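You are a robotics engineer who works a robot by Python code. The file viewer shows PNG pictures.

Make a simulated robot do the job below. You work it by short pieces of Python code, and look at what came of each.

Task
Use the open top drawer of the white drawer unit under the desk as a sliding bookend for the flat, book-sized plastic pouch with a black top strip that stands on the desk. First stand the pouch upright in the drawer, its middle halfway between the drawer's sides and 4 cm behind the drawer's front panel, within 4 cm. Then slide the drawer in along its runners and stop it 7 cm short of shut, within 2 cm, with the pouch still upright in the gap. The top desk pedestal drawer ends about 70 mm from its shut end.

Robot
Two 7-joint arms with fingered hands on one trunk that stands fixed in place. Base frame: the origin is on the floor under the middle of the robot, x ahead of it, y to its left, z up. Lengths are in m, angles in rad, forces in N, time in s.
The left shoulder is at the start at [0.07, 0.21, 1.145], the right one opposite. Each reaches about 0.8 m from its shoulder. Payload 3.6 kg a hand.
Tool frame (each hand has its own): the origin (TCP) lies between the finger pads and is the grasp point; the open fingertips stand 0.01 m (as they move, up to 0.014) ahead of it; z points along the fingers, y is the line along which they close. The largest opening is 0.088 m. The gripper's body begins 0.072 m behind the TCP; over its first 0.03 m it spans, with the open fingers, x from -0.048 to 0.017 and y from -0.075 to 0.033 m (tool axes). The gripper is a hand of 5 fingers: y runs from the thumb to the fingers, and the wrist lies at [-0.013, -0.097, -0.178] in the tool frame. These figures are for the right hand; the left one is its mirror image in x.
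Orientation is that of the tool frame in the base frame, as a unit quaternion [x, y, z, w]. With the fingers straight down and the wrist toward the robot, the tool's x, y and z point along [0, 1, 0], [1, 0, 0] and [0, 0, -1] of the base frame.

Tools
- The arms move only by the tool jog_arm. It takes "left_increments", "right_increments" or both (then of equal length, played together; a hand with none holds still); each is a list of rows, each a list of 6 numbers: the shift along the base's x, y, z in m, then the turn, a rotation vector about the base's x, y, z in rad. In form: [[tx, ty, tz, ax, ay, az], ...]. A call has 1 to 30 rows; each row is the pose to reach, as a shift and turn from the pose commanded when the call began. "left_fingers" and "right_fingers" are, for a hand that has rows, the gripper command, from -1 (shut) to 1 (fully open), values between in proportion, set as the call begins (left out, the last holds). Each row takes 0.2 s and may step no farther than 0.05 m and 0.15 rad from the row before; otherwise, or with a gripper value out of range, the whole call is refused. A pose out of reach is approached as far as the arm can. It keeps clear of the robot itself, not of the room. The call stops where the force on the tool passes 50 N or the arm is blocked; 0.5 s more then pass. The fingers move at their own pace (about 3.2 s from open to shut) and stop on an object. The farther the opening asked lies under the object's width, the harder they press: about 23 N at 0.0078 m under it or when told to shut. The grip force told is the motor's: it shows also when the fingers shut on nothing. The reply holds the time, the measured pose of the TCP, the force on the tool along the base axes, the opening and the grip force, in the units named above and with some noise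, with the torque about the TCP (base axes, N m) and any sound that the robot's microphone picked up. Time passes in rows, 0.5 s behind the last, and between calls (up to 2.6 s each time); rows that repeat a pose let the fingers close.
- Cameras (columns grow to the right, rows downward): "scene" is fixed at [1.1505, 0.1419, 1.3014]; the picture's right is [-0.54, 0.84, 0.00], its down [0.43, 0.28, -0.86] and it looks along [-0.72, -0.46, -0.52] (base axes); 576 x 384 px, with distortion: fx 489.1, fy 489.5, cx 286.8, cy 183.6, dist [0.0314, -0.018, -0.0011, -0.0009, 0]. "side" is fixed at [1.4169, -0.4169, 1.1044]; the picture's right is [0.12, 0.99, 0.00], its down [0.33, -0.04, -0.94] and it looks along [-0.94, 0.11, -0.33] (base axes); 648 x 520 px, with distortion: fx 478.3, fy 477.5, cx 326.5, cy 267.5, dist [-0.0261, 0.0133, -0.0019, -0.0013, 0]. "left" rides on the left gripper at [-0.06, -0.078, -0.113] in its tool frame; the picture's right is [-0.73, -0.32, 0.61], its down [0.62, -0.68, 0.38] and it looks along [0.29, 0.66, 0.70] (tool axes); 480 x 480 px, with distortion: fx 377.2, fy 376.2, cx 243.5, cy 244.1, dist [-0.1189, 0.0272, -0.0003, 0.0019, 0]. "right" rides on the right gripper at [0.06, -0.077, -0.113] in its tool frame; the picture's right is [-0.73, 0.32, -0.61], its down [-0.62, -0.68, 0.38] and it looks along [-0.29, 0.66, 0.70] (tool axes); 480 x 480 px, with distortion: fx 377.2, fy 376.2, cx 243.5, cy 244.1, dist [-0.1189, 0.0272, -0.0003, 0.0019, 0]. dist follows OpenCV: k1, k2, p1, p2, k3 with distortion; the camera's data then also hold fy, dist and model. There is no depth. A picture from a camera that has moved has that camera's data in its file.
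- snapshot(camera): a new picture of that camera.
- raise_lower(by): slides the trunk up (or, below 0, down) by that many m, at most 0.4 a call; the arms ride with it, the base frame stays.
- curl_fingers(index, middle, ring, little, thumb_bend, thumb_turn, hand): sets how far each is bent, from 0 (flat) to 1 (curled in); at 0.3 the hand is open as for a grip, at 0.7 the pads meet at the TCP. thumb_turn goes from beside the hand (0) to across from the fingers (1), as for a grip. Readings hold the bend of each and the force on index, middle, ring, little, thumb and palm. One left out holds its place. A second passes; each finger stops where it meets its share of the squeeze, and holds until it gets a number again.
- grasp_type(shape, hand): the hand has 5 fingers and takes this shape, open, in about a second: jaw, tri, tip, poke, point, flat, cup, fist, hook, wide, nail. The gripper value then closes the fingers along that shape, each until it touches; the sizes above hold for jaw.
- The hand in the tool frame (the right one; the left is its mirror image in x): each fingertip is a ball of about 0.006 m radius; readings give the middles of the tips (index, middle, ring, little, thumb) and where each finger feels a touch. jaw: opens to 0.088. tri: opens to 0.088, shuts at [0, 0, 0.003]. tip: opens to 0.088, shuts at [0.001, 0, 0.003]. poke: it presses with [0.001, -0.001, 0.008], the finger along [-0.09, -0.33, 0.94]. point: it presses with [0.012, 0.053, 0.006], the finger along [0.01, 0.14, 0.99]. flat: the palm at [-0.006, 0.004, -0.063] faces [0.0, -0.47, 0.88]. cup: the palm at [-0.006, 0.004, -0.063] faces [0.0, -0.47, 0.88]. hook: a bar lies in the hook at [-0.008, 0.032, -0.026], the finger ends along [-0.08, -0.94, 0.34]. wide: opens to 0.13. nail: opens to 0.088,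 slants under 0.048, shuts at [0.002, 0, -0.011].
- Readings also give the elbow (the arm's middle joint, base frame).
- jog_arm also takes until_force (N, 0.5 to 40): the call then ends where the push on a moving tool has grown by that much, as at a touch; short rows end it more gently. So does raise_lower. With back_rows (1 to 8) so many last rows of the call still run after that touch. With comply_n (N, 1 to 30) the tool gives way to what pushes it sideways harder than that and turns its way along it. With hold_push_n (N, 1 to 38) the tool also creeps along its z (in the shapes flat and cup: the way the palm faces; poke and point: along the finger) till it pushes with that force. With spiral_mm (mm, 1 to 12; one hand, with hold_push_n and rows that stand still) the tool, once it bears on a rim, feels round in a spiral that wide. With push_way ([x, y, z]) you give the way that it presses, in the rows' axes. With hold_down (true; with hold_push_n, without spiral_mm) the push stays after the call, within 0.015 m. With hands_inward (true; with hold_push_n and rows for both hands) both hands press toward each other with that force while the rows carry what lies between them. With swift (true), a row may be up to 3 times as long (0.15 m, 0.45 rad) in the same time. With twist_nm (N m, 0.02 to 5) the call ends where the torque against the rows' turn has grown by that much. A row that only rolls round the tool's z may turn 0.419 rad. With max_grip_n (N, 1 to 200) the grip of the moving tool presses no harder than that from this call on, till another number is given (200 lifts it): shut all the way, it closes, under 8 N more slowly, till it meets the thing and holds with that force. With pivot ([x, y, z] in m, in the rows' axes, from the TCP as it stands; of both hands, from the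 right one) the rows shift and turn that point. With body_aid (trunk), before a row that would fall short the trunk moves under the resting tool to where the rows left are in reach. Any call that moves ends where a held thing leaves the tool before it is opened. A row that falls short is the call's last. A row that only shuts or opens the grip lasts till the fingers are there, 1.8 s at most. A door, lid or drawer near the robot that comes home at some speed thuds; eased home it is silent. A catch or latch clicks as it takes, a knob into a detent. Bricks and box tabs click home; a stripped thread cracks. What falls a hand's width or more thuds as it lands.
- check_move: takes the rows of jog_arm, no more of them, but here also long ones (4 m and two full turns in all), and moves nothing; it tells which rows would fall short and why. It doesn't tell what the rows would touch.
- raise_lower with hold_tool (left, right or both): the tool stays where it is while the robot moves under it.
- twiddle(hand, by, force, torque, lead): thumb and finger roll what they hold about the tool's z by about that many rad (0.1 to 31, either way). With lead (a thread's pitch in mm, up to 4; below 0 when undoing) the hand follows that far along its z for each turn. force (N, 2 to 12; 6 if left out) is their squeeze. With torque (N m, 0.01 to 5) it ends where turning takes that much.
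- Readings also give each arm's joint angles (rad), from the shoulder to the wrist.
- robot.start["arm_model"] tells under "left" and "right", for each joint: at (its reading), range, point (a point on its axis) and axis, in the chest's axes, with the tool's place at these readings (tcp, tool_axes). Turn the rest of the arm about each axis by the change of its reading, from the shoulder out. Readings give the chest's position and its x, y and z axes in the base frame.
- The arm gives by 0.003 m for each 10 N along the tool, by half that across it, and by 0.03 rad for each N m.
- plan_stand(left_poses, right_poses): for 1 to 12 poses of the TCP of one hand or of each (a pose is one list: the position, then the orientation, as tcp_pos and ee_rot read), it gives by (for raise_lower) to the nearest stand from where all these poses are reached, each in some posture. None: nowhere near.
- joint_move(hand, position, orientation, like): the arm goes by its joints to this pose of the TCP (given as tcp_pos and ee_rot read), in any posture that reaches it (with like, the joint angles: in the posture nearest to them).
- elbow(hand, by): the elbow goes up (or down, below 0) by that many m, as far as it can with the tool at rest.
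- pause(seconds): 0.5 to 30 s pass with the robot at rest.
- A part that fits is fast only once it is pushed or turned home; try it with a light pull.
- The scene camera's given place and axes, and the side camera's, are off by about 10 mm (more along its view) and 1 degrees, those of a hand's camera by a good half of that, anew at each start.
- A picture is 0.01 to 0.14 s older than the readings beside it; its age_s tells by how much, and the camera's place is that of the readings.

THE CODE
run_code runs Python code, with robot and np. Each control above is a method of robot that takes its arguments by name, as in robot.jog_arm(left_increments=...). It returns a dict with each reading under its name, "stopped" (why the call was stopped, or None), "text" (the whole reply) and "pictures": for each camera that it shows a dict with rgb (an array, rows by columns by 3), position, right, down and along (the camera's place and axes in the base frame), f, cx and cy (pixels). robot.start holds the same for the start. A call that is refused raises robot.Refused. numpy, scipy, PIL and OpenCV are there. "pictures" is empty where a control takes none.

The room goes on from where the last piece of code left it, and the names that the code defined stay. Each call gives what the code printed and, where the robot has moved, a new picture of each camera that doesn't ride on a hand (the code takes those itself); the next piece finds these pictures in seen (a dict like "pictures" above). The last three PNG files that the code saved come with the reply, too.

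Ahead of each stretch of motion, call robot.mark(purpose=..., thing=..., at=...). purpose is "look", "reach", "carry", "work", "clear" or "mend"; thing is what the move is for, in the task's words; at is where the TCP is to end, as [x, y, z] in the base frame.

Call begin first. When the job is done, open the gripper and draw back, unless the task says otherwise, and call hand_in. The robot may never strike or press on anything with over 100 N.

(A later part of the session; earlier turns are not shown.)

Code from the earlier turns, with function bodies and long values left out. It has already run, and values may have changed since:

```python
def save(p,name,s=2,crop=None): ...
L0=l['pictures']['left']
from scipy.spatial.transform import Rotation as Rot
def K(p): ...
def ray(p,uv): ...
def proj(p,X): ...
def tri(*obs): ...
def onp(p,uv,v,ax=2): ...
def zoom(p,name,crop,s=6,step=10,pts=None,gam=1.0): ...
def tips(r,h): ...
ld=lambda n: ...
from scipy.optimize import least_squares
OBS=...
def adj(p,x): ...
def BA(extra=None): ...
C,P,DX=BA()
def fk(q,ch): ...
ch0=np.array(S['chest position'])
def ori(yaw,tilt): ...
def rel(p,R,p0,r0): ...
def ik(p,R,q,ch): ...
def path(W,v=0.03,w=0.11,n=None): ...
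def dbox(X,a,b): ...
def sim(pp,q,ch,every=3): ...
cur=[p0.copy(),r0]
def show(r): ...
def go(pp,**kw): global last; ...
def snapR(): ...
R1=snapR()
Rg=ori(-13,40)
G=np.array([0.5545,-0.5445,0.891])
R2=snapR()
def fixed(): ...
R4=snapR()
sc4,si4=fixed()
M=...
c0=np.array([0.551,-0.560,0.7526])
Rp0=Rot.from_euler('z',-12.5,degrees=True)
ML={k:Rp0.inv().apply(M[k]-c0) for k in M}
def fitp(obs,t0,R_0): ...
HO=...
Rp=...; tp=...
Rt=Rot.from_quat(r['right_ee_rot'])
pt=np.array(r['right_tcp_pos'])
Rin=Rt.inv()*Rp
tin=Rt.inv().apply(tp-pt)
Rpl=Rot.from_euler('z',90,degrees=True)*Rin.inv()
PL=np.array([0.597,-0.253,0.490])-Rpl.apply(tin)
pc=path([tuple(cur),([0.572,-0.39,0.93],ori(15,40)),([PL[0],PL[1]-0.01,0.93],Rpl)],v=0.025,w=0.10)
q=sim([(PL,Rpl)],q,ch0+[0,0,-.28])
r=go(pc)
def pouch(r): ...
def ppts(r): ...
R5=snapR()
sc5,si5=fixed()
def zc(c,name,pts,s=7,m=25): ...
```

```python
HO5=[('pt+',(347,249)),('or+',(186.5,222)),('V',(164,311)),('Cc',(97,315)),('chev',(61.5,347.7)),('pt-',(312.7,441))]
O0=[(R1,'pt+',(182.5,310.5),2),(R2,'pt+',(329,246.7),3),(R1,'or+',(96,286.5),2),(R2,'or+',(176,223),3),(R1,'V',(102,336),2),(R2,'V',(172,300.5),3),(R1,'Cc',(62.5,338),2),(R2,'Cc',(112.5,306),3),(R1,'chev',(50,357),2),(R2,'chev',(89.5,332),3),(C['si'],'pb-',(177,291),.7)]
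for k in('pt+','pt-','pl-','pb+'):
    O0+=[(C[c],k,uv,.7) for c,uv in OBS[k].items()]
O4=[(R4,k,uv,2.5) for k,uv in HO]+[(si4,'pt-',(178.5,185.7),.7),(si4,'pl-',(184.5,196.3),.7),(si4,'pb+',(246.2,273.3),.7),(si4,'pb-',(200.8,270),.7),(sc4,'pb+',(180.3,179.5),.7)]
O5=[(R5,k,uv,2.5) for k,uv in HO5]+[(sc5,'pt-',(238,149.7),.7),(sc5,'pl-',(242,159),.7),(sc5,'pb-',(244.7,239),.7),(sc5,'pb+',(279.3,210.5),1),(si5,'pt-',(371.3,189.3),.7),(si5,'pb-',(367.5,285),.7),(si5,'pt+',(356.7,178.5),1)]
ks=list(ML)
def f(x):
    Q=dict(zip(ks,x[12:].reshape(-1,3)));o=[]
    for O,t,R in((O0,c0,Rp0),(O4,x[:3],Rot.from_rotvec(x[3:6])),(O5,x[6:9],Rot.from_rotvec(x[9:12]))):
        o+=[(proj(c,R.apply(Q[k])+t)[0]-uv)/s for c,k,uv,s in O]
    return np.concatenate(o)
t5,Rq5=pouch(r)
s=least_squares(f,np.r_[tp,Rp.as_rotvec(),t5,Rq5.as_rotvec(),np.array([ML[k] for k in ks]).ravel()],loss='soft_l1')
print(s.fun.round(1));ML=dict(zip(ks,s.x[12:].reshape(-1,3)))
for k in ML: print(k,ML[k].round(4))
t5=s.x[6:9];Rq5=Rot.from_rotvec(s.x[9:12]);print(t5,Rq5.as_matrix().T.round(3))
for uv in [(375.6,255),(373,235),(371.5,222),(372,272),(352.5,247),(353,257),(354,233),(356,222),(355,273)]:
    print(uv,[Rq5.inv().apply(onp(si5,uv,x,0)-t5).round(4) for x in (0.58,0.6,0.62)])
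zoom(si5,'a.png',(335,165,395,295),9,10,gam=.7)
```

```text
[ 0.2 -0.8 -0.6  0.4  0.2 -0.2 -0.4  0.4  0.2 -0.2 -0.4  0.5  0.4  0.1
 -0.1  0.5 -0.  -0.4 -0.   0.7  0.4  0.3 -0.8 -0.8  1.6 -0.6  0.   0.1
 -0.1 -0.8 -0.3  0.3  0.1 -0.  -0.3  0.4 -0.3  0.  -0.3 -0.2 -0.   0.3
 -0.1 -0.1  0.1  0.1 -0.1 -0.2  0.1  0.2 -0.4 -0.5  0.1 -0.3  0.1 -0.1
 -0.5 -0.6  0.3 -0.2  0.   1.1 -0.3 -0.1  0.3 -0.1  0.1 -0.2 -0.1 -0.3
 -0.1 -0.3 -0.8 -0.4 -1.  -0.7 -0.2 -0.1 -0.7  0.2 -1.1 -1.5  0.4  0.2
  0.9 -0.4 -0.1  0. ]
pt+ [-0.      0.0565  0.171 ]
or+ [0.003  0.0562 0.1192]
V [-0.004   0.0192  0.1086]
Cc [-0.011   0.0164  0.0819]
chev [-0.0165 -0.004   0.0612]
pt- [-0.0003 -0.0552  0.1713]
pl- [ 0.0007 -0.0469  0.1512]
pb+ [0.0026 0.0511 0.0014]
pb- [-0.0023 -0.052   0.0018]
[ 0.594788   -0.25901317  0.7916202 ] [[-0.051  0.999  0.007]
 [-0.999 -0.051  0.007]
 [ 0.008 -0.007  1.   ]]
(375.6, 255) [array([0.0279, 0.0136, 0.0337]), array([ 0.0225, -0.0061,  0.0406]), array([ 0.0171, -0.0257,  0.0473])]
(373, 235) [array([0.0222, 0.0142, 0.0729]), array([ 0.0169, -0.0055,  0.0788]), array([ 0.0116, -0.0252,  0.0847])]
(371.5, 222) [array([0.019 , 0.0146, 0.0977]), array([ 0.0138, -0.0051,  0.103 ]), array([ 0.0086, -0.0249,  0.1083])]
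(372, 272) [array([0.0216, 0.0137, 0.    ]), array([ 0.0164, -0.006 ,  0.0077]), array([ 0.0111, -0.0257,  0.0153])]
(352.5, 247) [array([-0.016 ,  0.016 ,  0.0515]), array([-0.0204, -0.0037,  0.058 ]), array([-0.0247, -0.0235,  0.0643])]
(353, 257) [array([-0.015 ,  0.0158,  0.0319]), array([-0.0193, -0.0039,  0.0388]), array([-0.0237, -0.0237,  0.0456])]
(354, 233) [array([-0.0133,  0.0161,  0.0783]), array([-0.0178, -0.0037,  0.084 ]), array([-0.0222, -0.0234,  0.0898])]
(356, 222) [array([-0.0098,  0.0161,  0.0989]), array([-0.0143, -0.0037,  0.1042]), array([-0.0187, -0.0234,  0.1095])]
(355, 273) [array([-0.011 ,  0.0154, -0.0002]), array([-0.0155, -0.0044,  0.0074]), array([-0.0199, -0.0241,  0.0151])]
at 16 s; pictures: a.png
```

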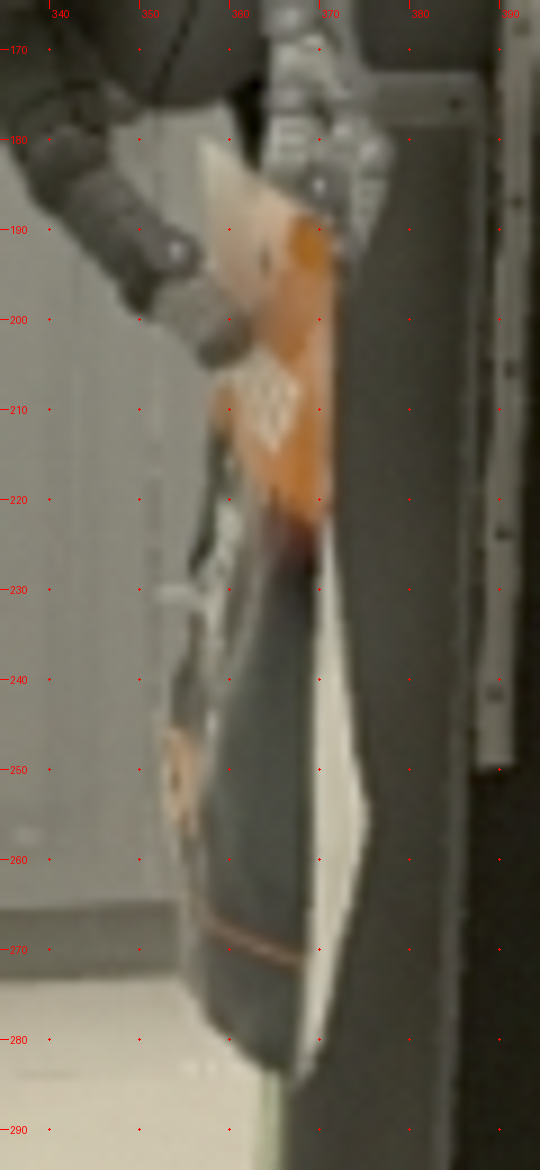

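```python
Rt=Rot.from_quat(r['right_ee_rot']);pt=np.array(r['right_tcp_pos'])
Rin=Rt.inv()*Rq5;tin=Rt.inv().apply(t5-pt)
for dz in (-.1,-.2,-.3): sim([(cur[0]+[0,0,dz],cur[1])],r['right_joint angles'],ch0+[0,0,dz])
J=fk(r['right_joint angles'],ch0)[2];print(J.round(3))
for z in(.5,.8,.9): print(z,[onp(L0,uv,z) for uv in[(127,123),(83,162),(226,203),(268,322)]])
e=np.array([[x,-0.47,0.753+0.30] for x in np.linspace(.3,.55,6)]);m=np.array([[0.41,-0.524,z+.3] for z in (.86,.9,.95,1)])
zoom(si5,'a.png',(190,10,390,210),5,20,pts=proj(si5,np.vstack([e,m,J])),gam=.7)
```

```text
0 [ 0.58  -0.258  0.83 ] e0.00 [-1.15  2.14  0.66  1.57  0.08  0.59  0.4 ] elb [ 0.24 -0.46  1.1 ] mon 0.083 desk 0.213 cam 0.165
0 [ 0.58  -0.258  0.73 ] e0.00 [-1.15  2.14  0.66  1.57  0.08  0.59  0.4 ] elb [ 0.24 -0.46  1.  ] mon 0.083 desk 0.130 cam 0.193
0 [ 0.58  -0.258  0.63 ] e0.00 [-1.15  2.14  0.66  1.57  0.08  0.59  0.4 ] elb [ 0.24 -0.46  0.9 ] mon 0.085 desk 0.070 cam 0.259
[[ 0.07  -0.142  1.145]
 [ 0.07  -0.21   1.145]
 [ 0.114 -0.289  1.165]
 [ 0.24  -0.462  1.197]
 [ 0.328 -0.455  1.156]
 [ 0.486 -0.387  1.057]
 [ 0.508 -0.345  1.029]]
0.5 [array([2.489 , 0.5357, 0.5   ]), array([2.6133, 0.9386, 0.5   ]), array([1.4109, 0.214 , 0.5   ]), array([0.9656, 0.2517, 0.5   ])]
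0.8 [array([1.7038, 0.2857, 0.8   ]), array([1.7789, 0.5291, 0.8   ]), array([1.0524, 0.0914, 0.8   ]), array([0.7835, 0.1141, 0.8   ])]
0.9 [array([1.4421, 0.2024, 0.9   ]), array([1.5008, 0.3926, 0.9   ]), array([0.933 , 0.0505, 0.9   ]), array([0.7227, 0.0683, 0.9   ])]
at 16 s; pictures: a.png
```

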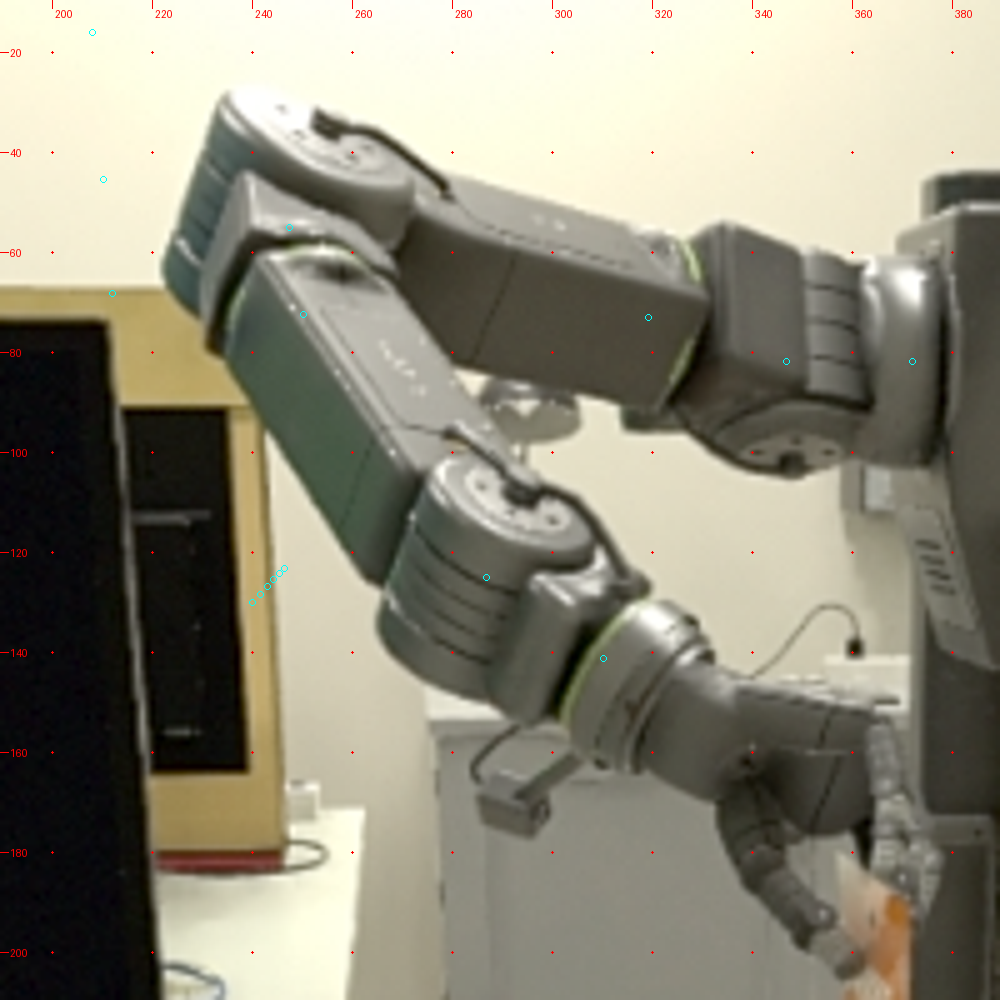

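```python
r=robot.raise_lower(by=-0.275);show(r);last=r
cur[0]=cur[0]+[0,0,-0.275]
R6=snapR();sc6,si6=fixed()
zc(sc6,'a.png',ppts(r));zc(si6,'b.png',ppts(r),8)
zoom(R6,'c.png',(0,160,480,480),3,40,gam=.7,pts=[uv for k,uv in HO5])
print(pouch(r)[0],pouch(r)[1].as_matrix().T.round(3))
```

```text
stopped None
t 20.4
right_tcp_pos [0.5796, -0.2567, 0.6543]
right_ee_rot [-0.095, 0.914, 0.081, 0.385]
right_contact_force [0.0, 0.0, -1.1]
right_wrist_torque [0.03, -0.01, -0.03]
right_gripper_width 0.0003
right_finger_force 12.4
right_finger forces [6.8, 2.3, 1.0, 1.4, 11.6, 0.0]
right_fingertips [[0.0052, 0.0054, 0.0026], [-0.0086, 0.0008, 0.0037], [-0.023, -0.0011, 0.0003], [-0.0358, 0.0004, -0.01], [0.0004, -0.0082, 0.0022]]
right_joint angles [-1.14, 2.131, 0.656, 1.585, 0.075, 0.581, 0.4]
right_elbow [0.2425, -0.4615, 0.9235]
chest position [0.0026, -0.0006, 0.8695]
>> right_touch: [[0.0057, 0.0018, 0.0027], [-0.0082, -0.0028, 0.0037], [-0.0219, -0.0042, 0.0001], [-0.0342, -0.0032, -0.0088], [-0.0007, -0.0056, 0.0013]]
[ 0.59570853 -0.25856046  0.51663364] [[-0.057  0.998  0.007]
 [-0.998 -0.057 -0.   ]
 [ 0.    -0.007  1.   ]]
at 20 s; pictures: scene, side, a.png, b.png, c.png
```

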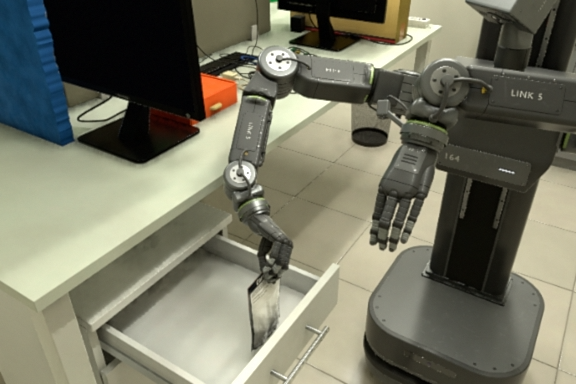

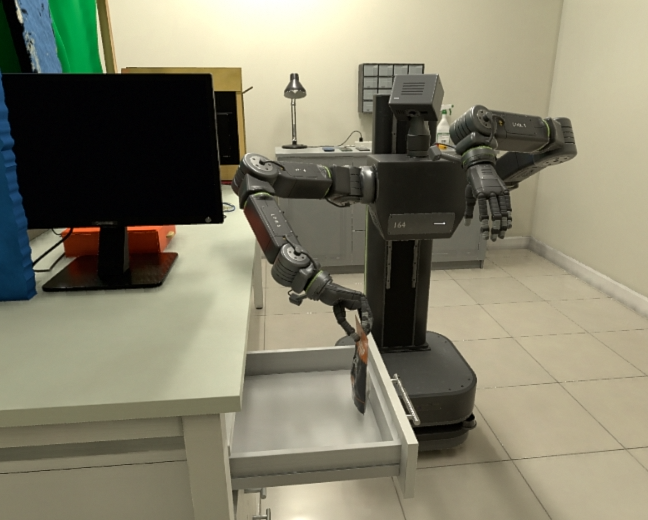

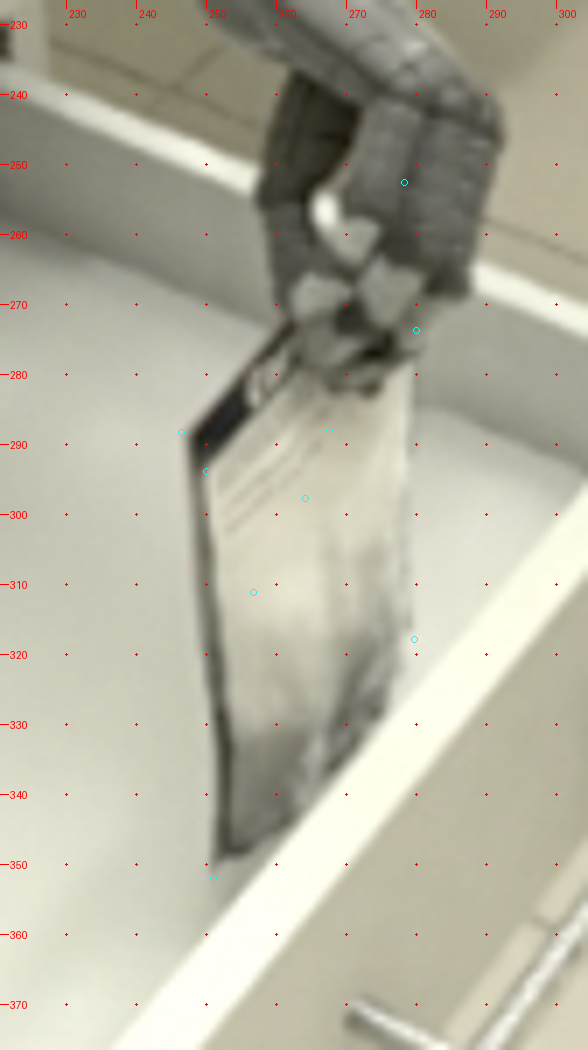

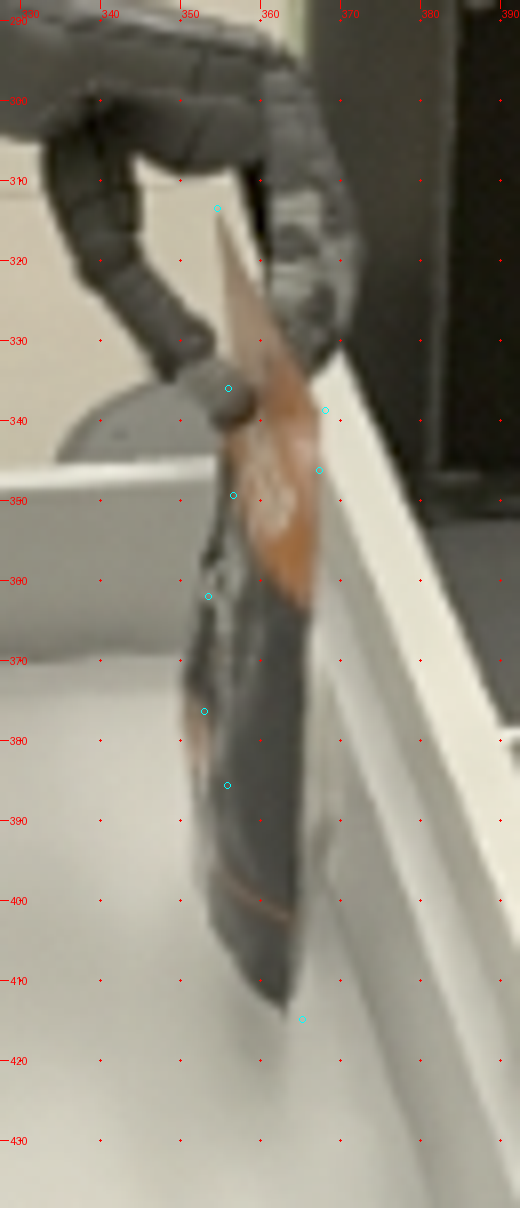

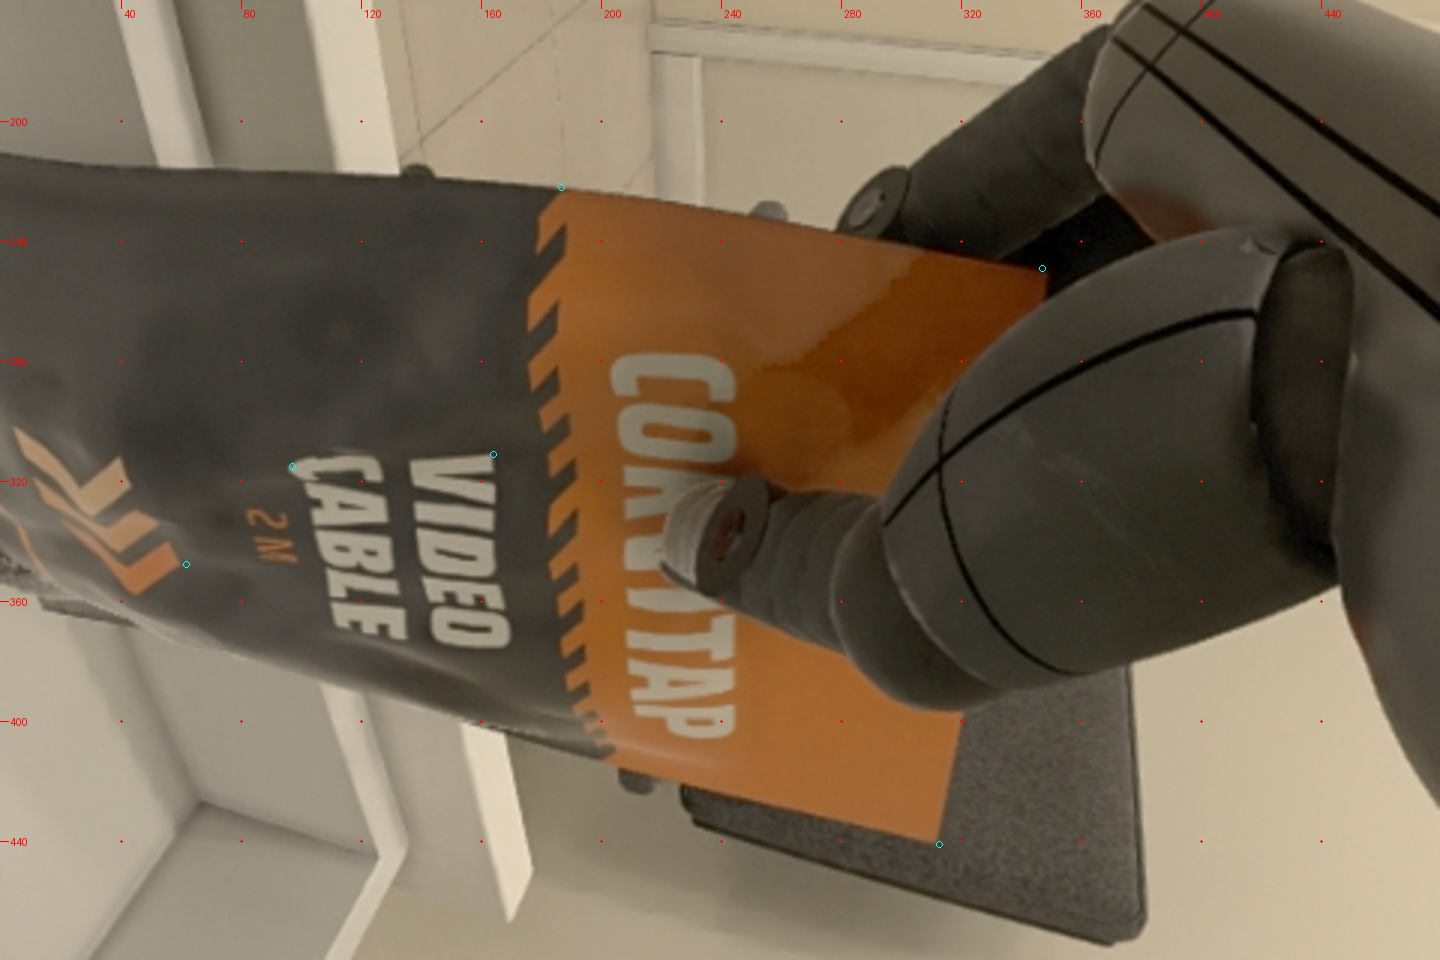

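```python
HO6=[('pt+',(349,250)),('or+',(187,222.5)),('V',(164,311.3)),('Cc',(96,315)),('chev',(59,347)),('pt-',(312.5,440))]
t6,Rq6=fitp([(R6,k,uv,3) for k,uv in HO6]+[(sc6,'pt-',(247.2,288.7),.7),(sc6,'pl-',(250.3,294),.7),(sc6,'pb-',(251.3,350.5),.7),(si6,'pt-',(367.5,338.7),.7),(si6,'pb-',(363.4,415),.7),(si6,'pt+',(354.7,313.5),1)],*pouch(r))
print(proj(R6,np.array([P['in+'],P['f+i'],P['f+o'],[0.7636,-0.2325,0.49]])))
print('floor corner',tri((R6,(66,426.5)),(C['r0'],(105.5,145.5))),onp(R6,(66,426.5),0.7636,0),onp(R6,(125.5,445),0.7636,0),onp(R6,(169.3,466.7),0.805,0))
print('inner wall top',onp(R6,(46,190),0.549),onp(R6,(115,414),0.549), onp(si6,(374,390),0.549))
Rt=Rot.from_quat(r['right_ee_rot']);pt=np.array(r['right_tcp_pos'])
dR=Rot.from_euler('z',90,degrees=True)*Rq6.inv();print(dR.as_rotvec(degrees=True))
B=np.array([0.597,-0.2555,0.490])
PL=B+dR.apply(pt-t6)+(cur[0]-pt);Rpl=dR*cur[1];print(PL,cur[0])
pl=path([tuple(cur),(PL+[0,0,.010],Rpl)],n=3)+[(PL+[0,0,z],Rpl) for z in(.007,.004,.002,0,-.002,-.004,-.006)]
print(robot.check_move(right_increments=[rel(p,R,*cur) for p,R in pl])['text'])
q=sim(pl,r['right_joint angles'],np.array(r['chest position']))
```

```text
res [ 0.2 -0.1  0.2 -0.3 -0.1 -0.2 -0.4 -0.  -0.2  0.2 -0.8 -0.5 -0.8 -0.4
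 -0.3 -0.2 -1.1  0.5  1.3  0.4  0.7 -0.8 -0.4 -0.5]
bottom [ 0.5938 -0.2616  0.5172] axes [[-0.067  0.998 -0.008]
 [-0.998 -0.067  0.013]
 [ 0.012  0.009  1.   ]]
[[122.23924656 443.63662927]
 [166.03992469 464.29338119]
 [173.70308037 447.40283559]
 [ 60.64137863 422.90669058]]
floor corner (array([ 0.755 , -0.2365,  0.5012]), [0.0012, 0.0012]) [ 0.7636 -0.2339  0.4964] [ 0.7636 -0.2327  0.5521] [ 0.805  -0.2205  0.579 ]
inner wall top [ 0.5499 -0.23    0.549 ] [ 0.7279 -0.2294  0.549 ] [ 0.6104 -0.2337  0.549 ]
[ 0.49029975 -0.7305411  -3.86108568]
[ 0.58215375 -0.25170657  0.62762407] [ 0.58035588 -0.25763697  0.655     ]
every row is in reach
right fingertips at the last pose, as now bent (base frame): [[0.58, -0.246, 0.615], [0.591, -0.249, 0.625], [0.598, -0.251, 0.637], [0.599, -0.251, 0.654], [0.585, -0.259, 0.619]]
0 [ 0.581 -0.256  0.651] e0.00 [-1.15  2.14  0.65  1.58  0.12  0.56  0.37] elb [ 0.24 -0.46  0.92] mon 0.085 desk 0.083 cam 0.246
3 [ 0.582 -0.252  0.635] e0.00 [-1.15  2.18  0.57  1.6   0.34  0.49  0.19] elb [ 0.25 -0.45  0.92] mon 0.092 desk 0.083 cam 0.265
6 [ 0.582 -0.252  0.628] e0.00 [-1.15  2.2   0.54  1.6   0.43  0.5   0.11] elb [ 0.26 -0.45  0.93] mon 0.093 desk 0.081 cam 0.270
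9 [ 0.582 -0.252  0.622] e0.00 [-1.15  2.23  0.5   1.59  0.51  0.51  0.04] elb [ 0.26 -0.44  0.93] mon 0.094 desk 0.080 cam 0.274
at 20 s; pictures: scene, side
```

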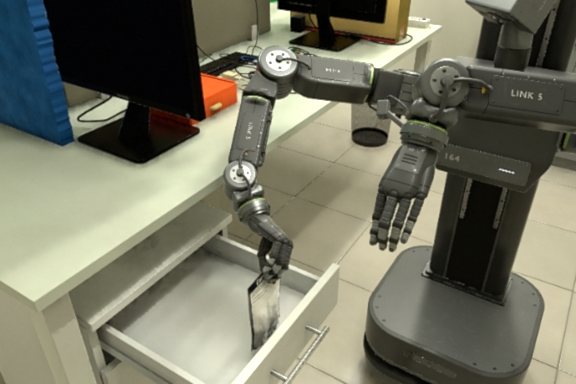

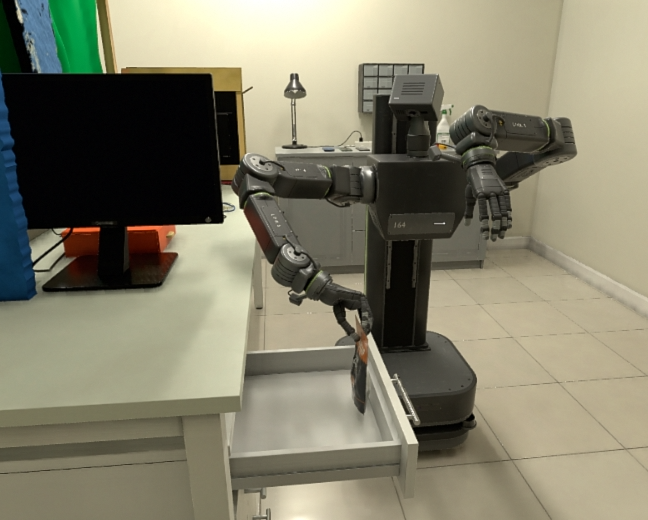

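```python
robot.mark(purpose='carry',thing='plastic pouch with a black top strip',at=PL.tolist())
pl=path([tuple(cur),(PL+[0,0,.011],Rpl)],n=4)+[(PL+[0,0,z],Rpl) for z in(.008,.006,.0045,.003,.0015,0,-.0015,-.003,-.0045)]
r=go(pl,until_force=2.0)
R7=snapR();sc7,si7=fixed()
zc(sc7,'a.png',ppts(r));zc(si7,'b.png',ppts(r),8)
zoom(R7,'c.png',(0,160,480,480),3,40,gam=.7,pts=[uv for k,uv in HO6])
print(pouch(r)[0],pouch(r)[1].as_matrix().T.round(3))
```

```text
cur reset
stopped stopped in row 11 (right hand): the force on the tool changed by as much as was asked; the commanded pose now lies on the row's line, as far along as the tool got
t 23.2
right_tcp_pos [0.5814, -0.2491, 0.6295]
right_ee_rot [-0.064, 0.915, 0.069, 0.392]
right_contact_force [0.0, -0.2, 1.5]
right_wrist_torque [-0.01, 0.03, -0.01]
right_gripper_width 0.0005
right_finger_force 11.8
right_finger forces [7.3, 2.1, 1.0, 1.8, 12.1, 0.1]
right_fingertips [[0.0052, 0.0054, 0.0026], [-0.0102, 0.0015, 0.0029], [-0.023, -0.0011, 0.0003], [-0.0358, 0.0004, -0.01], [0.0004, -0.0082, 0.0022]]
right_joint angles [-1.155, 2.18, 0.576, 1.614, 0.34, 0.478, 0.182]
right_elbow [0.2532, -0.4498, 0.9258]
chest position [0.0024, -0.0005, 0.8693]
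>> right_touch: [[0.006, 0.0024, 0.0024], [-0.0087, -0.0036, 0.0031], [-0.0208, -0.0035, 0.0032], [-0.034, -0.003, -0.0087], [-0.0026, -0.005, 0.0014]]
>> right joints allow a turn about the tool's z of: [1.92, -3.316]
>> stopped in row 11 (right hand): the force on the tool changed by as much as was asked; the commanded pose now lies on the row's line, as far along as the tool got
[ 0.59863874 -0.25165541  0.49198175] [[ 0.01   1.     0.01 ]
 [-1.     0.01  -0.009]
 [-0.009 -0.01   1.   ]]
at 23 s; pictures: scene, side, a.png, b.png, c.png
```

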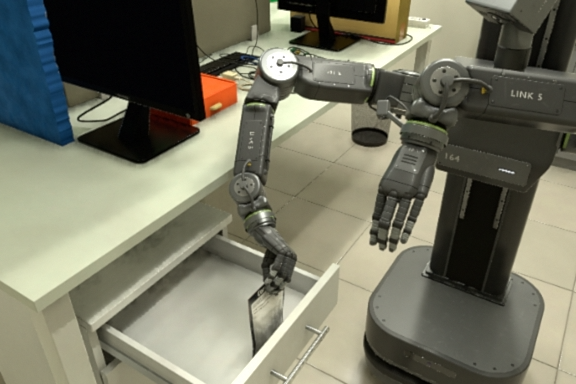

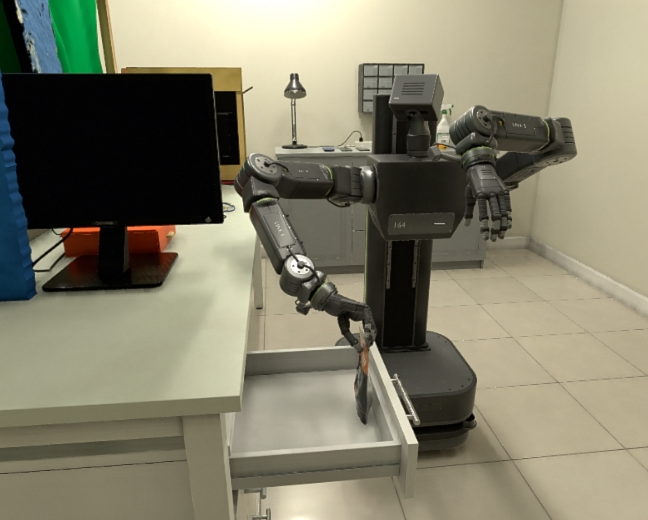

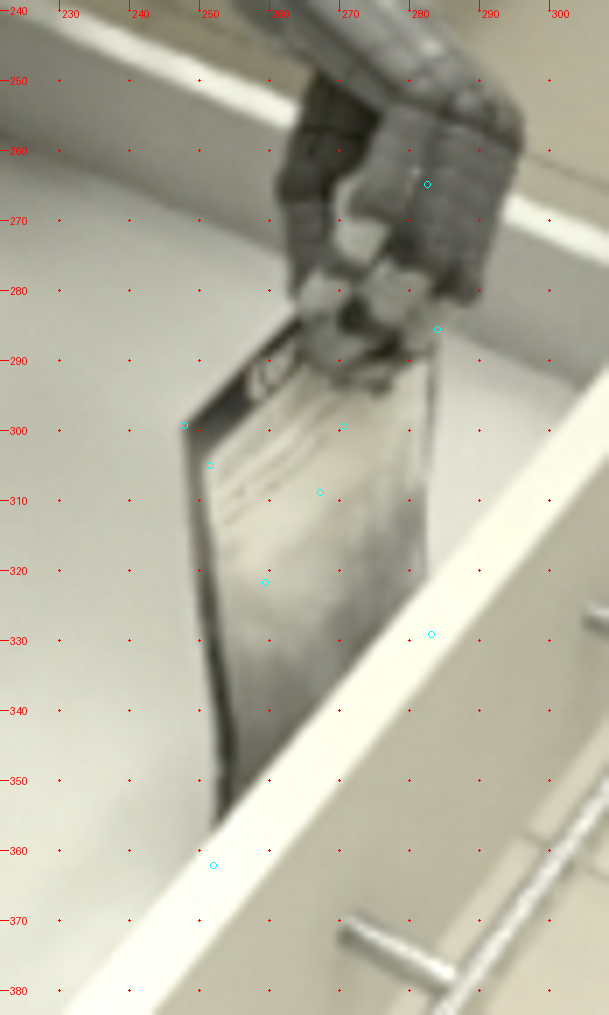

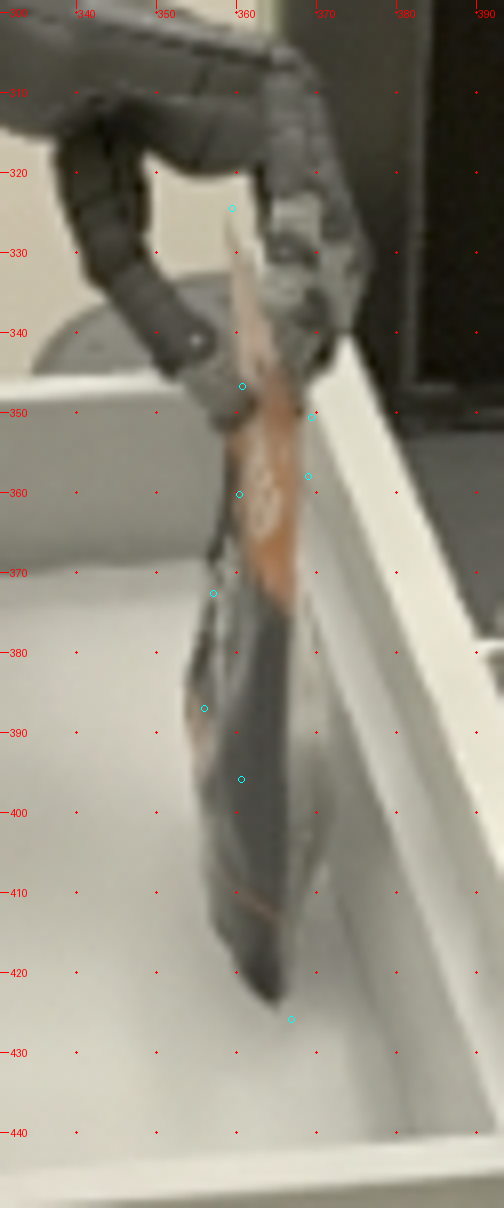

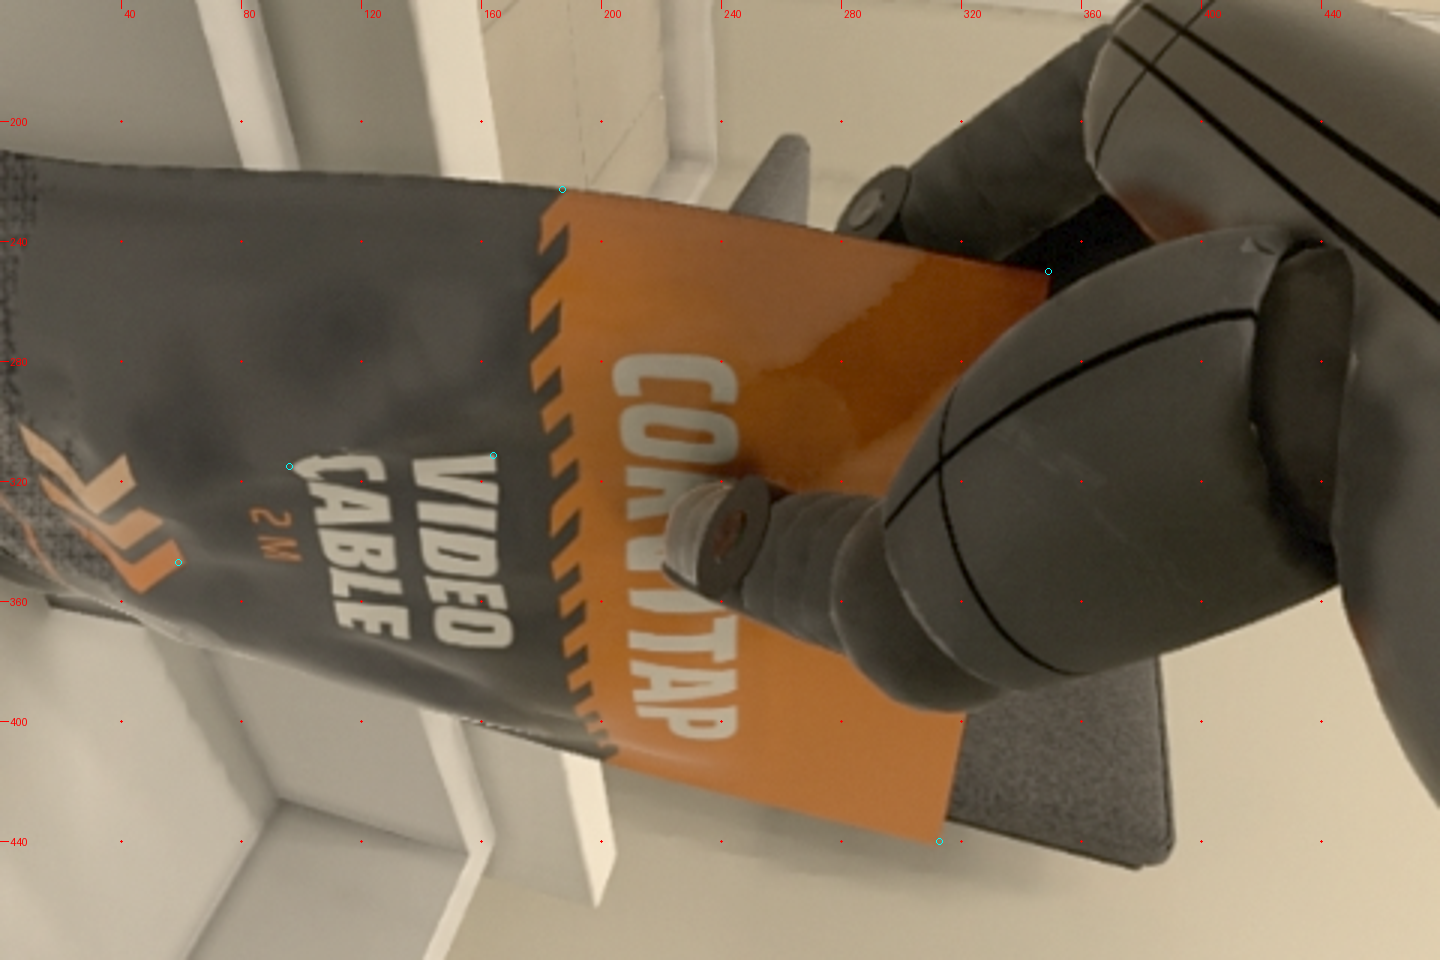

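```python
ch=np.array(r['chest position']);q7=r['right_joint angles']
cur[:]=[np.array([PL[0],PL[1],0.6295]),Rpl]
def pori(slant,pitch,yaw=0):
    return Rot.from_euler('z',yaw,degrees=True)*Rot.from_euler('y',-slant,degrees=True)*Rot.from_euler('x',-pitch,degrees=True)*ori(90,0)
print(pori(35,62).as_matrix().T.round(2), r['left_tcp_pos'])
UP=cur[0]+[-0.045,0,0.062]
ct=np.array([-0.01,0.068,-0.026])
for sl in(15,30,45):
  for dz in (0,-0.07):
    Rk=pori(sl,62);A=np.array([0.59,-0.14,0.518])-Rk.apply(ct)
    print('slant',sl,dz,A.round(3))
    q=sim(path([(UP,Rpl),([0.55,-0.19,0.69],pori(40,30)),(A,Rk)]),q7,ch+[0,0,dz],50)
    J=fk(q,ch+[0,0,dz])[2];print(J[5:].round(3))
    q=sim(path([(A,Rk),(A+[0,-.25,0],Rk)]),q,ch+[0,0,dz],50)
```

```text
[[-0.82  0.   -0.57]
 [ 0.51  0.47 -0.72]
 [ 0.27 -0.88 -0.38]] [0.5815, -0.0379, 0.8678]
slant 15 0 [ 0.568 -0.195  0.562]
0 [ 0.538 -0.248  0.691] e0.00 [-0.76  2.12  0.31  1.88  0.29  0.38  0.3 ] elb [ 0.21 -0.47  0.97] mon 0.110 desk 0.120 cam 0.227
15 [ 0.568 -0.195  0.562] e5.75 [-1.15  2.57  0.74  1.83  1.33 -1.05 -0.26] elb [ 0.32 -0.36  0.96] mon 0.173 desk 0.225 cam 0.440
[[ 0.473 -0.172  0.792]
 [ 0.49  -0.186  0.742]]
0 [ 0.568 -0.202  0.562] e5.44 [-1.15  2.57  0.73  1.82  1.33 -1.05 -0.27] elb [ 0.32 -0.36  0.96] mon 0.173 desk 0.224 cam 0.433
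11 [ 0.568 -0.445  0.562] e1.10 [-1.15  2.57  0.28  1.44  1.54 -0.7  -0.65] elb [ 0.32 -0.37  0.95] mon 0.151 desk 0.113 cam 0.246
slant 15 -0.07 [ 0.568 -0.195  0.562]
0 [ 0.538 -0.248  0.691] e0.00 [-0.5   2.22  0.18  1.9   0.31  0.47  0.44] elb [ 0.19 -0.45  0.95] mon 0.121 desk 0.120 cam 0.227
15 [ 0.568 -0.195  0.562] e4.47 [-1.15  2.57  0.89  1.78  1.4  -1.23 -0.35] elb [ 0.32 -0.36  0.89] mon 0.176 desk 0.179 cam 0.440
[[ 0.486 -0.15   0.765]
 [ 0.503 -0.167  0.715]]
0 [ 0.568 -0.202  0.562] e4.15 [-1.15  2.57  0.88  1.77  1.4  -1.23 -0.35] elb [ 0.32 -0.36  0.89] mon 0.175 desk 0.179 cam 0.433
11 [ 0.568 -0.445  0.562] e0.00 [-1.14  2.4   0.59  1.44  1.45 -1.02 -0.79] elb [ 0.29 -0.41  0.88] mon 0.126 desk 0.106 cam 0.246
slant 30 0 [ 0.557 -0.195  0.554]
0 [ 0.538 -0.248  0.691] e0.00 [-0.76  2.12  0.31  1.88  0.29  0.39  0.3 ] elb [ 0.21 -0.47  0.97] mon 0.109 desk 0.120 cam 0.226
14 [ 0.557 -0.195  0.554] e5.43 [-1.15  2.57  0.69  1.94  1.02 -1.04  0.08] elb [ 0.32 -0.36  0.96] mon 0.172 desk 0.221 cam 0.454
[[ 0.441 -0.167  0.772]
 [ 0.468 -0.182  0.727]]
0 [ 0.557 -0.202  0.554] e5.11 [-1.15  2.57  0.68  1.94  1.02 -1.04  0.08] elb [ 0.32 -0.36  0.96] mon 0.172 desk 0.220 cam 0.447
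11 [ 0.557 -0.445  0.554] e0.18 [-1.15  2.57  0.2   1.59  0.97 -0.62  0.02] elb [ 0.32 -0.37  0.95] mon 0.152 desk 0.124 cam 0.270
slant 30 -0.07 [ 0.557 -0.195  0.554]
0 [ 0.538 -0.248  0.691] e0.00 [-0.51  2.22  0.18  1.89  0.31  0.48  0.44] elb [ 0.19 -0.45  0.95] mon 0.121 desk 0.120 cam 0.226
14 [ 0.557 -0.195  0.554] e3.86 [-1.15  2.57  0.85  1.91  1.11 -1.21 -0.03] elb [ 0.32 -0.36  0.89] mon 0.175 desk 0.178 cam 0.454
[[ 0.452 -0.142  0.742]
 [ 0.479 -0.159  0.698]]
0 [ 0.557 -0.202  0.554] e3.53 [-1.15  2.57  0.83  1.91  1.11 -1.21 -0.03] elb [ 0.32 -0.36  0.89] mon 0.175 desk 0.177 cam 0.447
11 [ 0.557 -0.445  0.554] e0.00 [-1.08  2.28  0.53  1.68  1.03 -0.92 -0.37] elb [ 0.27 -0.43  0.88] mon 0.117 desk 0.087 cam 0.270
slant 45 0 [ 0.549 -0.195  0.545]
0 [ 0.538 -0.248  0.691] e0.00 [-0.76  2.13  0.31  1.87  0.29  0.4   0.31] elb [ 0.21 -0.46  0.97] mon 0.109 desk 0.120 cam 0.226
14 [ 0.549 -0.195  0.545] e6.06 [-1.15  2.57  0.62  2.05  0.7  -1.1   0.41] elb [ 0.32 -0.36  0.96] mon 0.171 desk 0.214 cam 0.476
[[ 0.409 -0.171  0.752]
 [ 0.444 -0.185  0.713]]
0 [ 0.549 -0.202  0.545] e5.88 [-1.15  2.57  0.61  2.04  0.7  -1.1   0.41] elb [ 0.32 -0.36  0.96] mon 0.171 desk 0.213 cam 0.470
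11 [ 0.549 -0.445  0.545] e0.77 [-1.15  2.57  0.11  1.74  0.39 -0.75  0.68] elb [ 0.32 -0.37  0.95] mon 0.150 desk 0.118 cam 0.306
slant 45 -0.07 [ 0.549 -0.195  0.545]
0 [ 0.538 -0.248  0.691] e0.00 [-0.51  2.23  0.18  1.88  0.31  0.49  0.45] elb [ 0.19 -0.45  0.95] mon 0.121 desk 0.120 cam 0.226
14 [ 0.549 -0.195  0.545] e6.08 [-1.15  2.57  0.87  1.84 -2.06  1.17  3.  ] elb [ 0.32 -0.36  0.89] mon 0.175 desk 0.178 cam 0.476
[[ 0.472 -0.147  0.753]
 [ 0.502 -0.163  0.71 ]]
0 [ 0.549 -0.202  0.545] e6.10 [-1.15  2.57  0.86  1.83 -2.06  1.17  3.  ] elb [ 0.32 -0.36  0.89] mon 0.175 desk 0.178 cam 0.470
11 [ 0.549 -0.445  0.545] e0.99 [-1.15  2.07  0.65  1.84 -2.54  0.97  3.  ] elb [ 0.23 -0.47  0.84] mon 0.127 desk 0.048 cam 0.306
at 23 s; pictures: none, as the robot has not moved
```

```python
ct=np.array([-0.01,0.08,-0.02])
for x,sl in((.46,15),(.46,25),(.50,20),(.50,30),(.54,25)):
    Rk=pori(sl,62);A=np.array([x,-0.185,0.552])-Rk.apply(ct)
    print('x,slant',x,sl,A.round(3))
    pa=path([(UP,Rpl),([0.49,-0.22,0.68],pori(35,35)),(A,Rk)])
    q=sim(pa,q7,ch,50)
    J=fk(q,ch)[2];print(J[5:].round(3))
    q=sim(path([(A,Rk),(A+[0,-.245,0],Rk)]),q,ch,50)
    print(robot.check_move(right_increments=[rel(p,R,*cur) for p,R in [(UP,Rpl)]+pa+[(A+[0,-.245,0],Rk)]])['text'][:300])
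```

```text
x,slant 0.46 15 [ 0.434 -0.24   0.609]
0 [ 0.536 -0.249  0.691] e0.00 [-0.75  2.12  0.3   1.88  0.29  0.39  0.3 ] elb [ 0.2  -0.47  0.97] mon 0.109 desk 0.118 cam 0.225
15 [ 0.434 -0.24   0.609] e0.69 [-1.15  2.57  0.76  2.1   1.28 -1.3   0.  ] elb [ 0.32 -0.36  0.96] mon 0.174 desk 0.229 cam 0.379
[[ 0.399 -0.139  0.783]
 [ 0.413 -0.161  0.734]]
0 [ 0.434 -0.248  0.609] e0.39 [-1.15  2.57  0.75  2.1   1.28 -1.3  -0.  ] elb [ 0.32 -0.36  0.96] mon 0.173 desk 0.228 cam 0.372
11 [ 0.434 -0.485  0.609] e0.00 [-0.86  1.97  0.37  1.95  1.07 -1.12 -0.63] elb [ 0.18 -0.49  0.93] mon 0.114 desk 0.064 cam 0.185
right hand would fall short: row 16, 17 (row 16: joint 1, 2 at its end (1 is at the shoulder); short by 0.007 m and 0.035 rad; another posture of the arm reaches the last pose; with body_aid the robot looks for a place from which the rows are in reach)
right fingertips at the last pose, as now bent 
x,slant 0.46 25 [ 0.425 -0.24   0.603]
0 [ 0.537 -0.249  0.691] e0.00 [-0.75  2.12  0.3   1.88  0.29  0.39  0.31] elb [ 0.2  -0.47  0.97] mon 0.109 desk 0.119 cam 0.225
14 [ 0.425 -0.24   0.603] e0.73 [-1.15  2.57  0.72  2.22  1.07 -1.33  0.25] elb [ 0.32 -0.36  0.96] mon 0.173 desk 0.226 cam 0.392
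[[ 0.363 -0.14   0.77 ]
 [ 0.384 -0.162  0.725]]
0 [ 0.425 -0.248  0.603] e0.43 [-1.15  2.57  0.7   2.22  1.06 -1.33  0.25] elb [ 0.32 -0.36  0.96] mon 0.173 desk 0.225 cam 0.385
11 [ 0.425 -0.485  0.603] e0.00 [-0.7   1.93  0.14  2.07  0.81 -1.02 -0.38] elb [ 0.16 -0.49  0.94] mon 0.133 desk 0.067 cam 0.210
right hand would fall short: row 15, 16 (row 15: joint 1, 2 at its end (1 is at the shoulder); short by 0.005 m and 0.017 rad; another posture of the arm reaches the last pose; with body_aid the robot looks for a place from which the rows are in reach)
right fingertips at the last pose, as now bent 
x,slant 0.5 20 [ 0.47  -0.24   0.606]
0 [ 0.535 -0.249  0.691] e0.00 [-0.75  2.12  0.3   1.88  0.28  0.39  0.3 ] elb [ 0.2  -0.47  0.97] mon 0.109 desk 0.118 cam 0.225
15 [ 0.47  -0.24   0.606] e1.15 [-1.15  2.57  0.75  2.04  1.21 -1.26  0.  ] elb [ 0.32 -0.36  0.96] mon 0.173 desk 0.228 cam 0.381
[[ 0.417 -0.146  0.782]
 [ 0.434 -0.168  0.735]]
0 [ 0.47  -0.248  0.606] e0.87 [-1.15  2.57  0.74  2.03  1.2  -1.25  0.  ] elb [ 0.32 -0.36  0.96] mon 0.173 desk 0.227 cam 0.374
11 [ 0.47  -0.485  0.606] e0.00 [-0.93  2.06  0.39  1.87  1.04 -1.   -0.54] elb [ 0.21 -0.48  0.94] mon 0.105 desk 0.066 cam 0.190
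right hand would fall short: row 16, 17 (row 16: joint 1, 2 at its end (1 is at the shoulder); short by 0.012 m and 0.07 rad; another posture of the arm reaches the last pose; with body_aid the robot looks for a place from which the rows are in reach)
right fingertips at the last pose, as now bent (
x,slant 0.5 30 [ 0.461 -0.24   0.6  ]
0 [ 0.535 -0.249  0.691] e0.00 [-0.75  2.12  0.3   1.88  0.28  0.4   0.31] elb [ 0.2  -0.47  0.97] mon 0.109 desk 0.119 cam 0.225
14 [ 0.461 -0.24   0.6  ] e1.20 [-1.15  2.57  0.7   2.15  0.99 -1.29  0.25] elb [ 0.32 -0.36  0.96] mon 0.173 desk 0.224 cam 0.394
[[ 0.383 -0.147  0.767]
 [ 0.408 -0.168  0.723]]
0 [ 0.461 -0.248  0.6  ] e0.91 [-1.15  2.57  0.68  2.15  0.98 -1.28  0.25] elb [ 0.32 -0.36  0.96] mon 0.172 desk 0.223 cam 0.387
11 [ 0.461 -0.485  0.6  ] e0.00 [-0.83  2.04  0.21  1.99  0.75 -0.92 -0.24] elb [ 0.19 -0.48  0.95] mon 0.119 desk 0.070 cam 0.214
right hand would fall short: row 15, 16 (row 15: joint 1, 2 at its end (1 is at the shoulder); short by 0.012 m and 0.052 rad; another posture of the arm reaches the last pose; with body_aid the robot looks for a place from which the rows are in reach)
right fingertips at the last pose, as now bent 
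x,slant 0.54 25 [ 0.505 -0.24   0.603]
0 [ 0.534 -0.249  0.691] e0.00 [-0.74  2.12  0.29  1.89  0.28  0.39  0.3 ] elb [ 0.2  -0.47  0.97] mon 0.110 desk 0.119 cam 0.225
14 [ 0.505 -0.24   0.603] e1.70 [-1.15  2.57  0.74  1.98  1.13 -1.21  0.01] elb [ 0.32 -0.36  0.96] mon 0.173 desk 0.226 cam 0.386
[[ 0.433 -0.155  0.781]
 [ 0.454 -0.175  0.735]]
0 [ 0.505 -0.248  0.603] e1.42 [-1.15  2.57  0.72  1.97  1.13 -1.2   0.01] elb [ 0.32 -0.36  0.96] mon 0.173 desk 0.225 cam 0.379
11 [ 0.505 -0.485  0.603] e0.00 [-0.99  2.15  0.39  1.77  1.01 -0.89 -0.44] elb [ 0.23 -0.46  0.94] mon 0.100 desk 0.067 cam 0.199
right hand would fall short: row 14, 15, 16 (row 14: joint 1, 2 at its end (1 is at the shoulder); short by 0.006 m and 0.017 rad; another posture of the arm reaches the last pose; with body_aid the robot looks for a place from which the rows are in reach)
right fingertips at the last pose, as now b
at 23 s; pictures: scene, side
```

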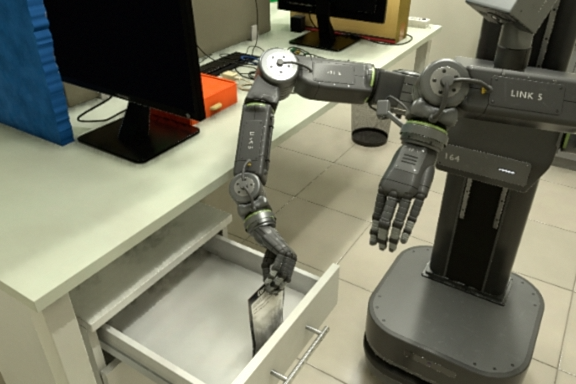

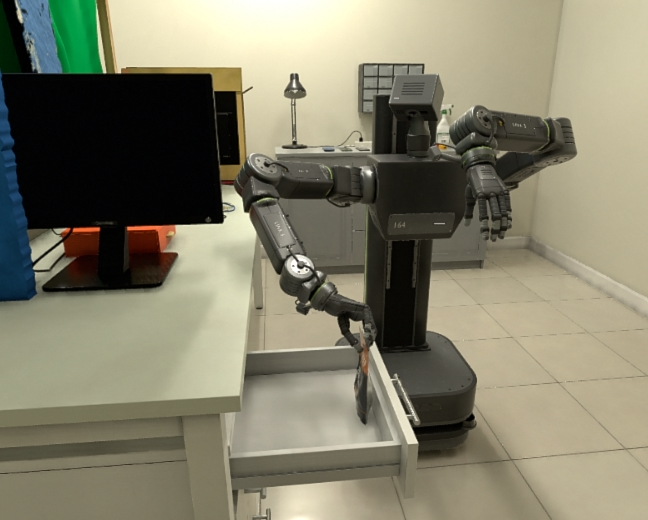

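```python
robot.mark(purpose='clear',thing='plastic pouch with a black top strip',at=[0.50,-0.245,0.69])
r=go([tuple(cur)],right_fingers=0.1)
R8=snapR();sc8,si8=fixed()
zc(sc8,'a.png',ppts(r));zc(si8,'b.png',ppts(r),8)
zoom(R8,'c.png',(0,160,480,480),3,40,gam=.7,pts=[uv for k,uv in HO6])
```

```text
stopped None
t 25.1
right_tcp_pos [0.5809, -0.2494, 0.6295]
right_ee_rot [-0.064, 0.915, 0.069, 0.392]
right_contact_force [0.6, 0.3, 0.3]
right_wrist_torque [-0.03, -0.01, -0.03]
right_gripper_width 0.0477
right_finger_force 0.0
right_finger forces [0.0, 0.1, 0.0, 0.0, 0.1, 0.1]
right_fingertips [[0.005, 0.0299, 0.0029], [-0.0093, 0.0306, 0.0031], [-0.0225, 0.0317, -0.0004], [-0.0365, 0.0323, -0.0109], [0.0004, -0.0312, 0.0021]]
right_joint angles [-1.155, 2.178, 0.574, 1.618, 0.339, 0.478, 0.18]
right_elbow [0.2532, -0.4498, 0.9258]
chest position [0.0025, -0.0006, 0.8694]
>> right_mean force: [0.12, 0.06, 0.33]
>> right joints allow a turn about the tool's z of: [1.92, -3.316]
at 25 s; pictures: scene, side, a.png, b.png, c.png
```

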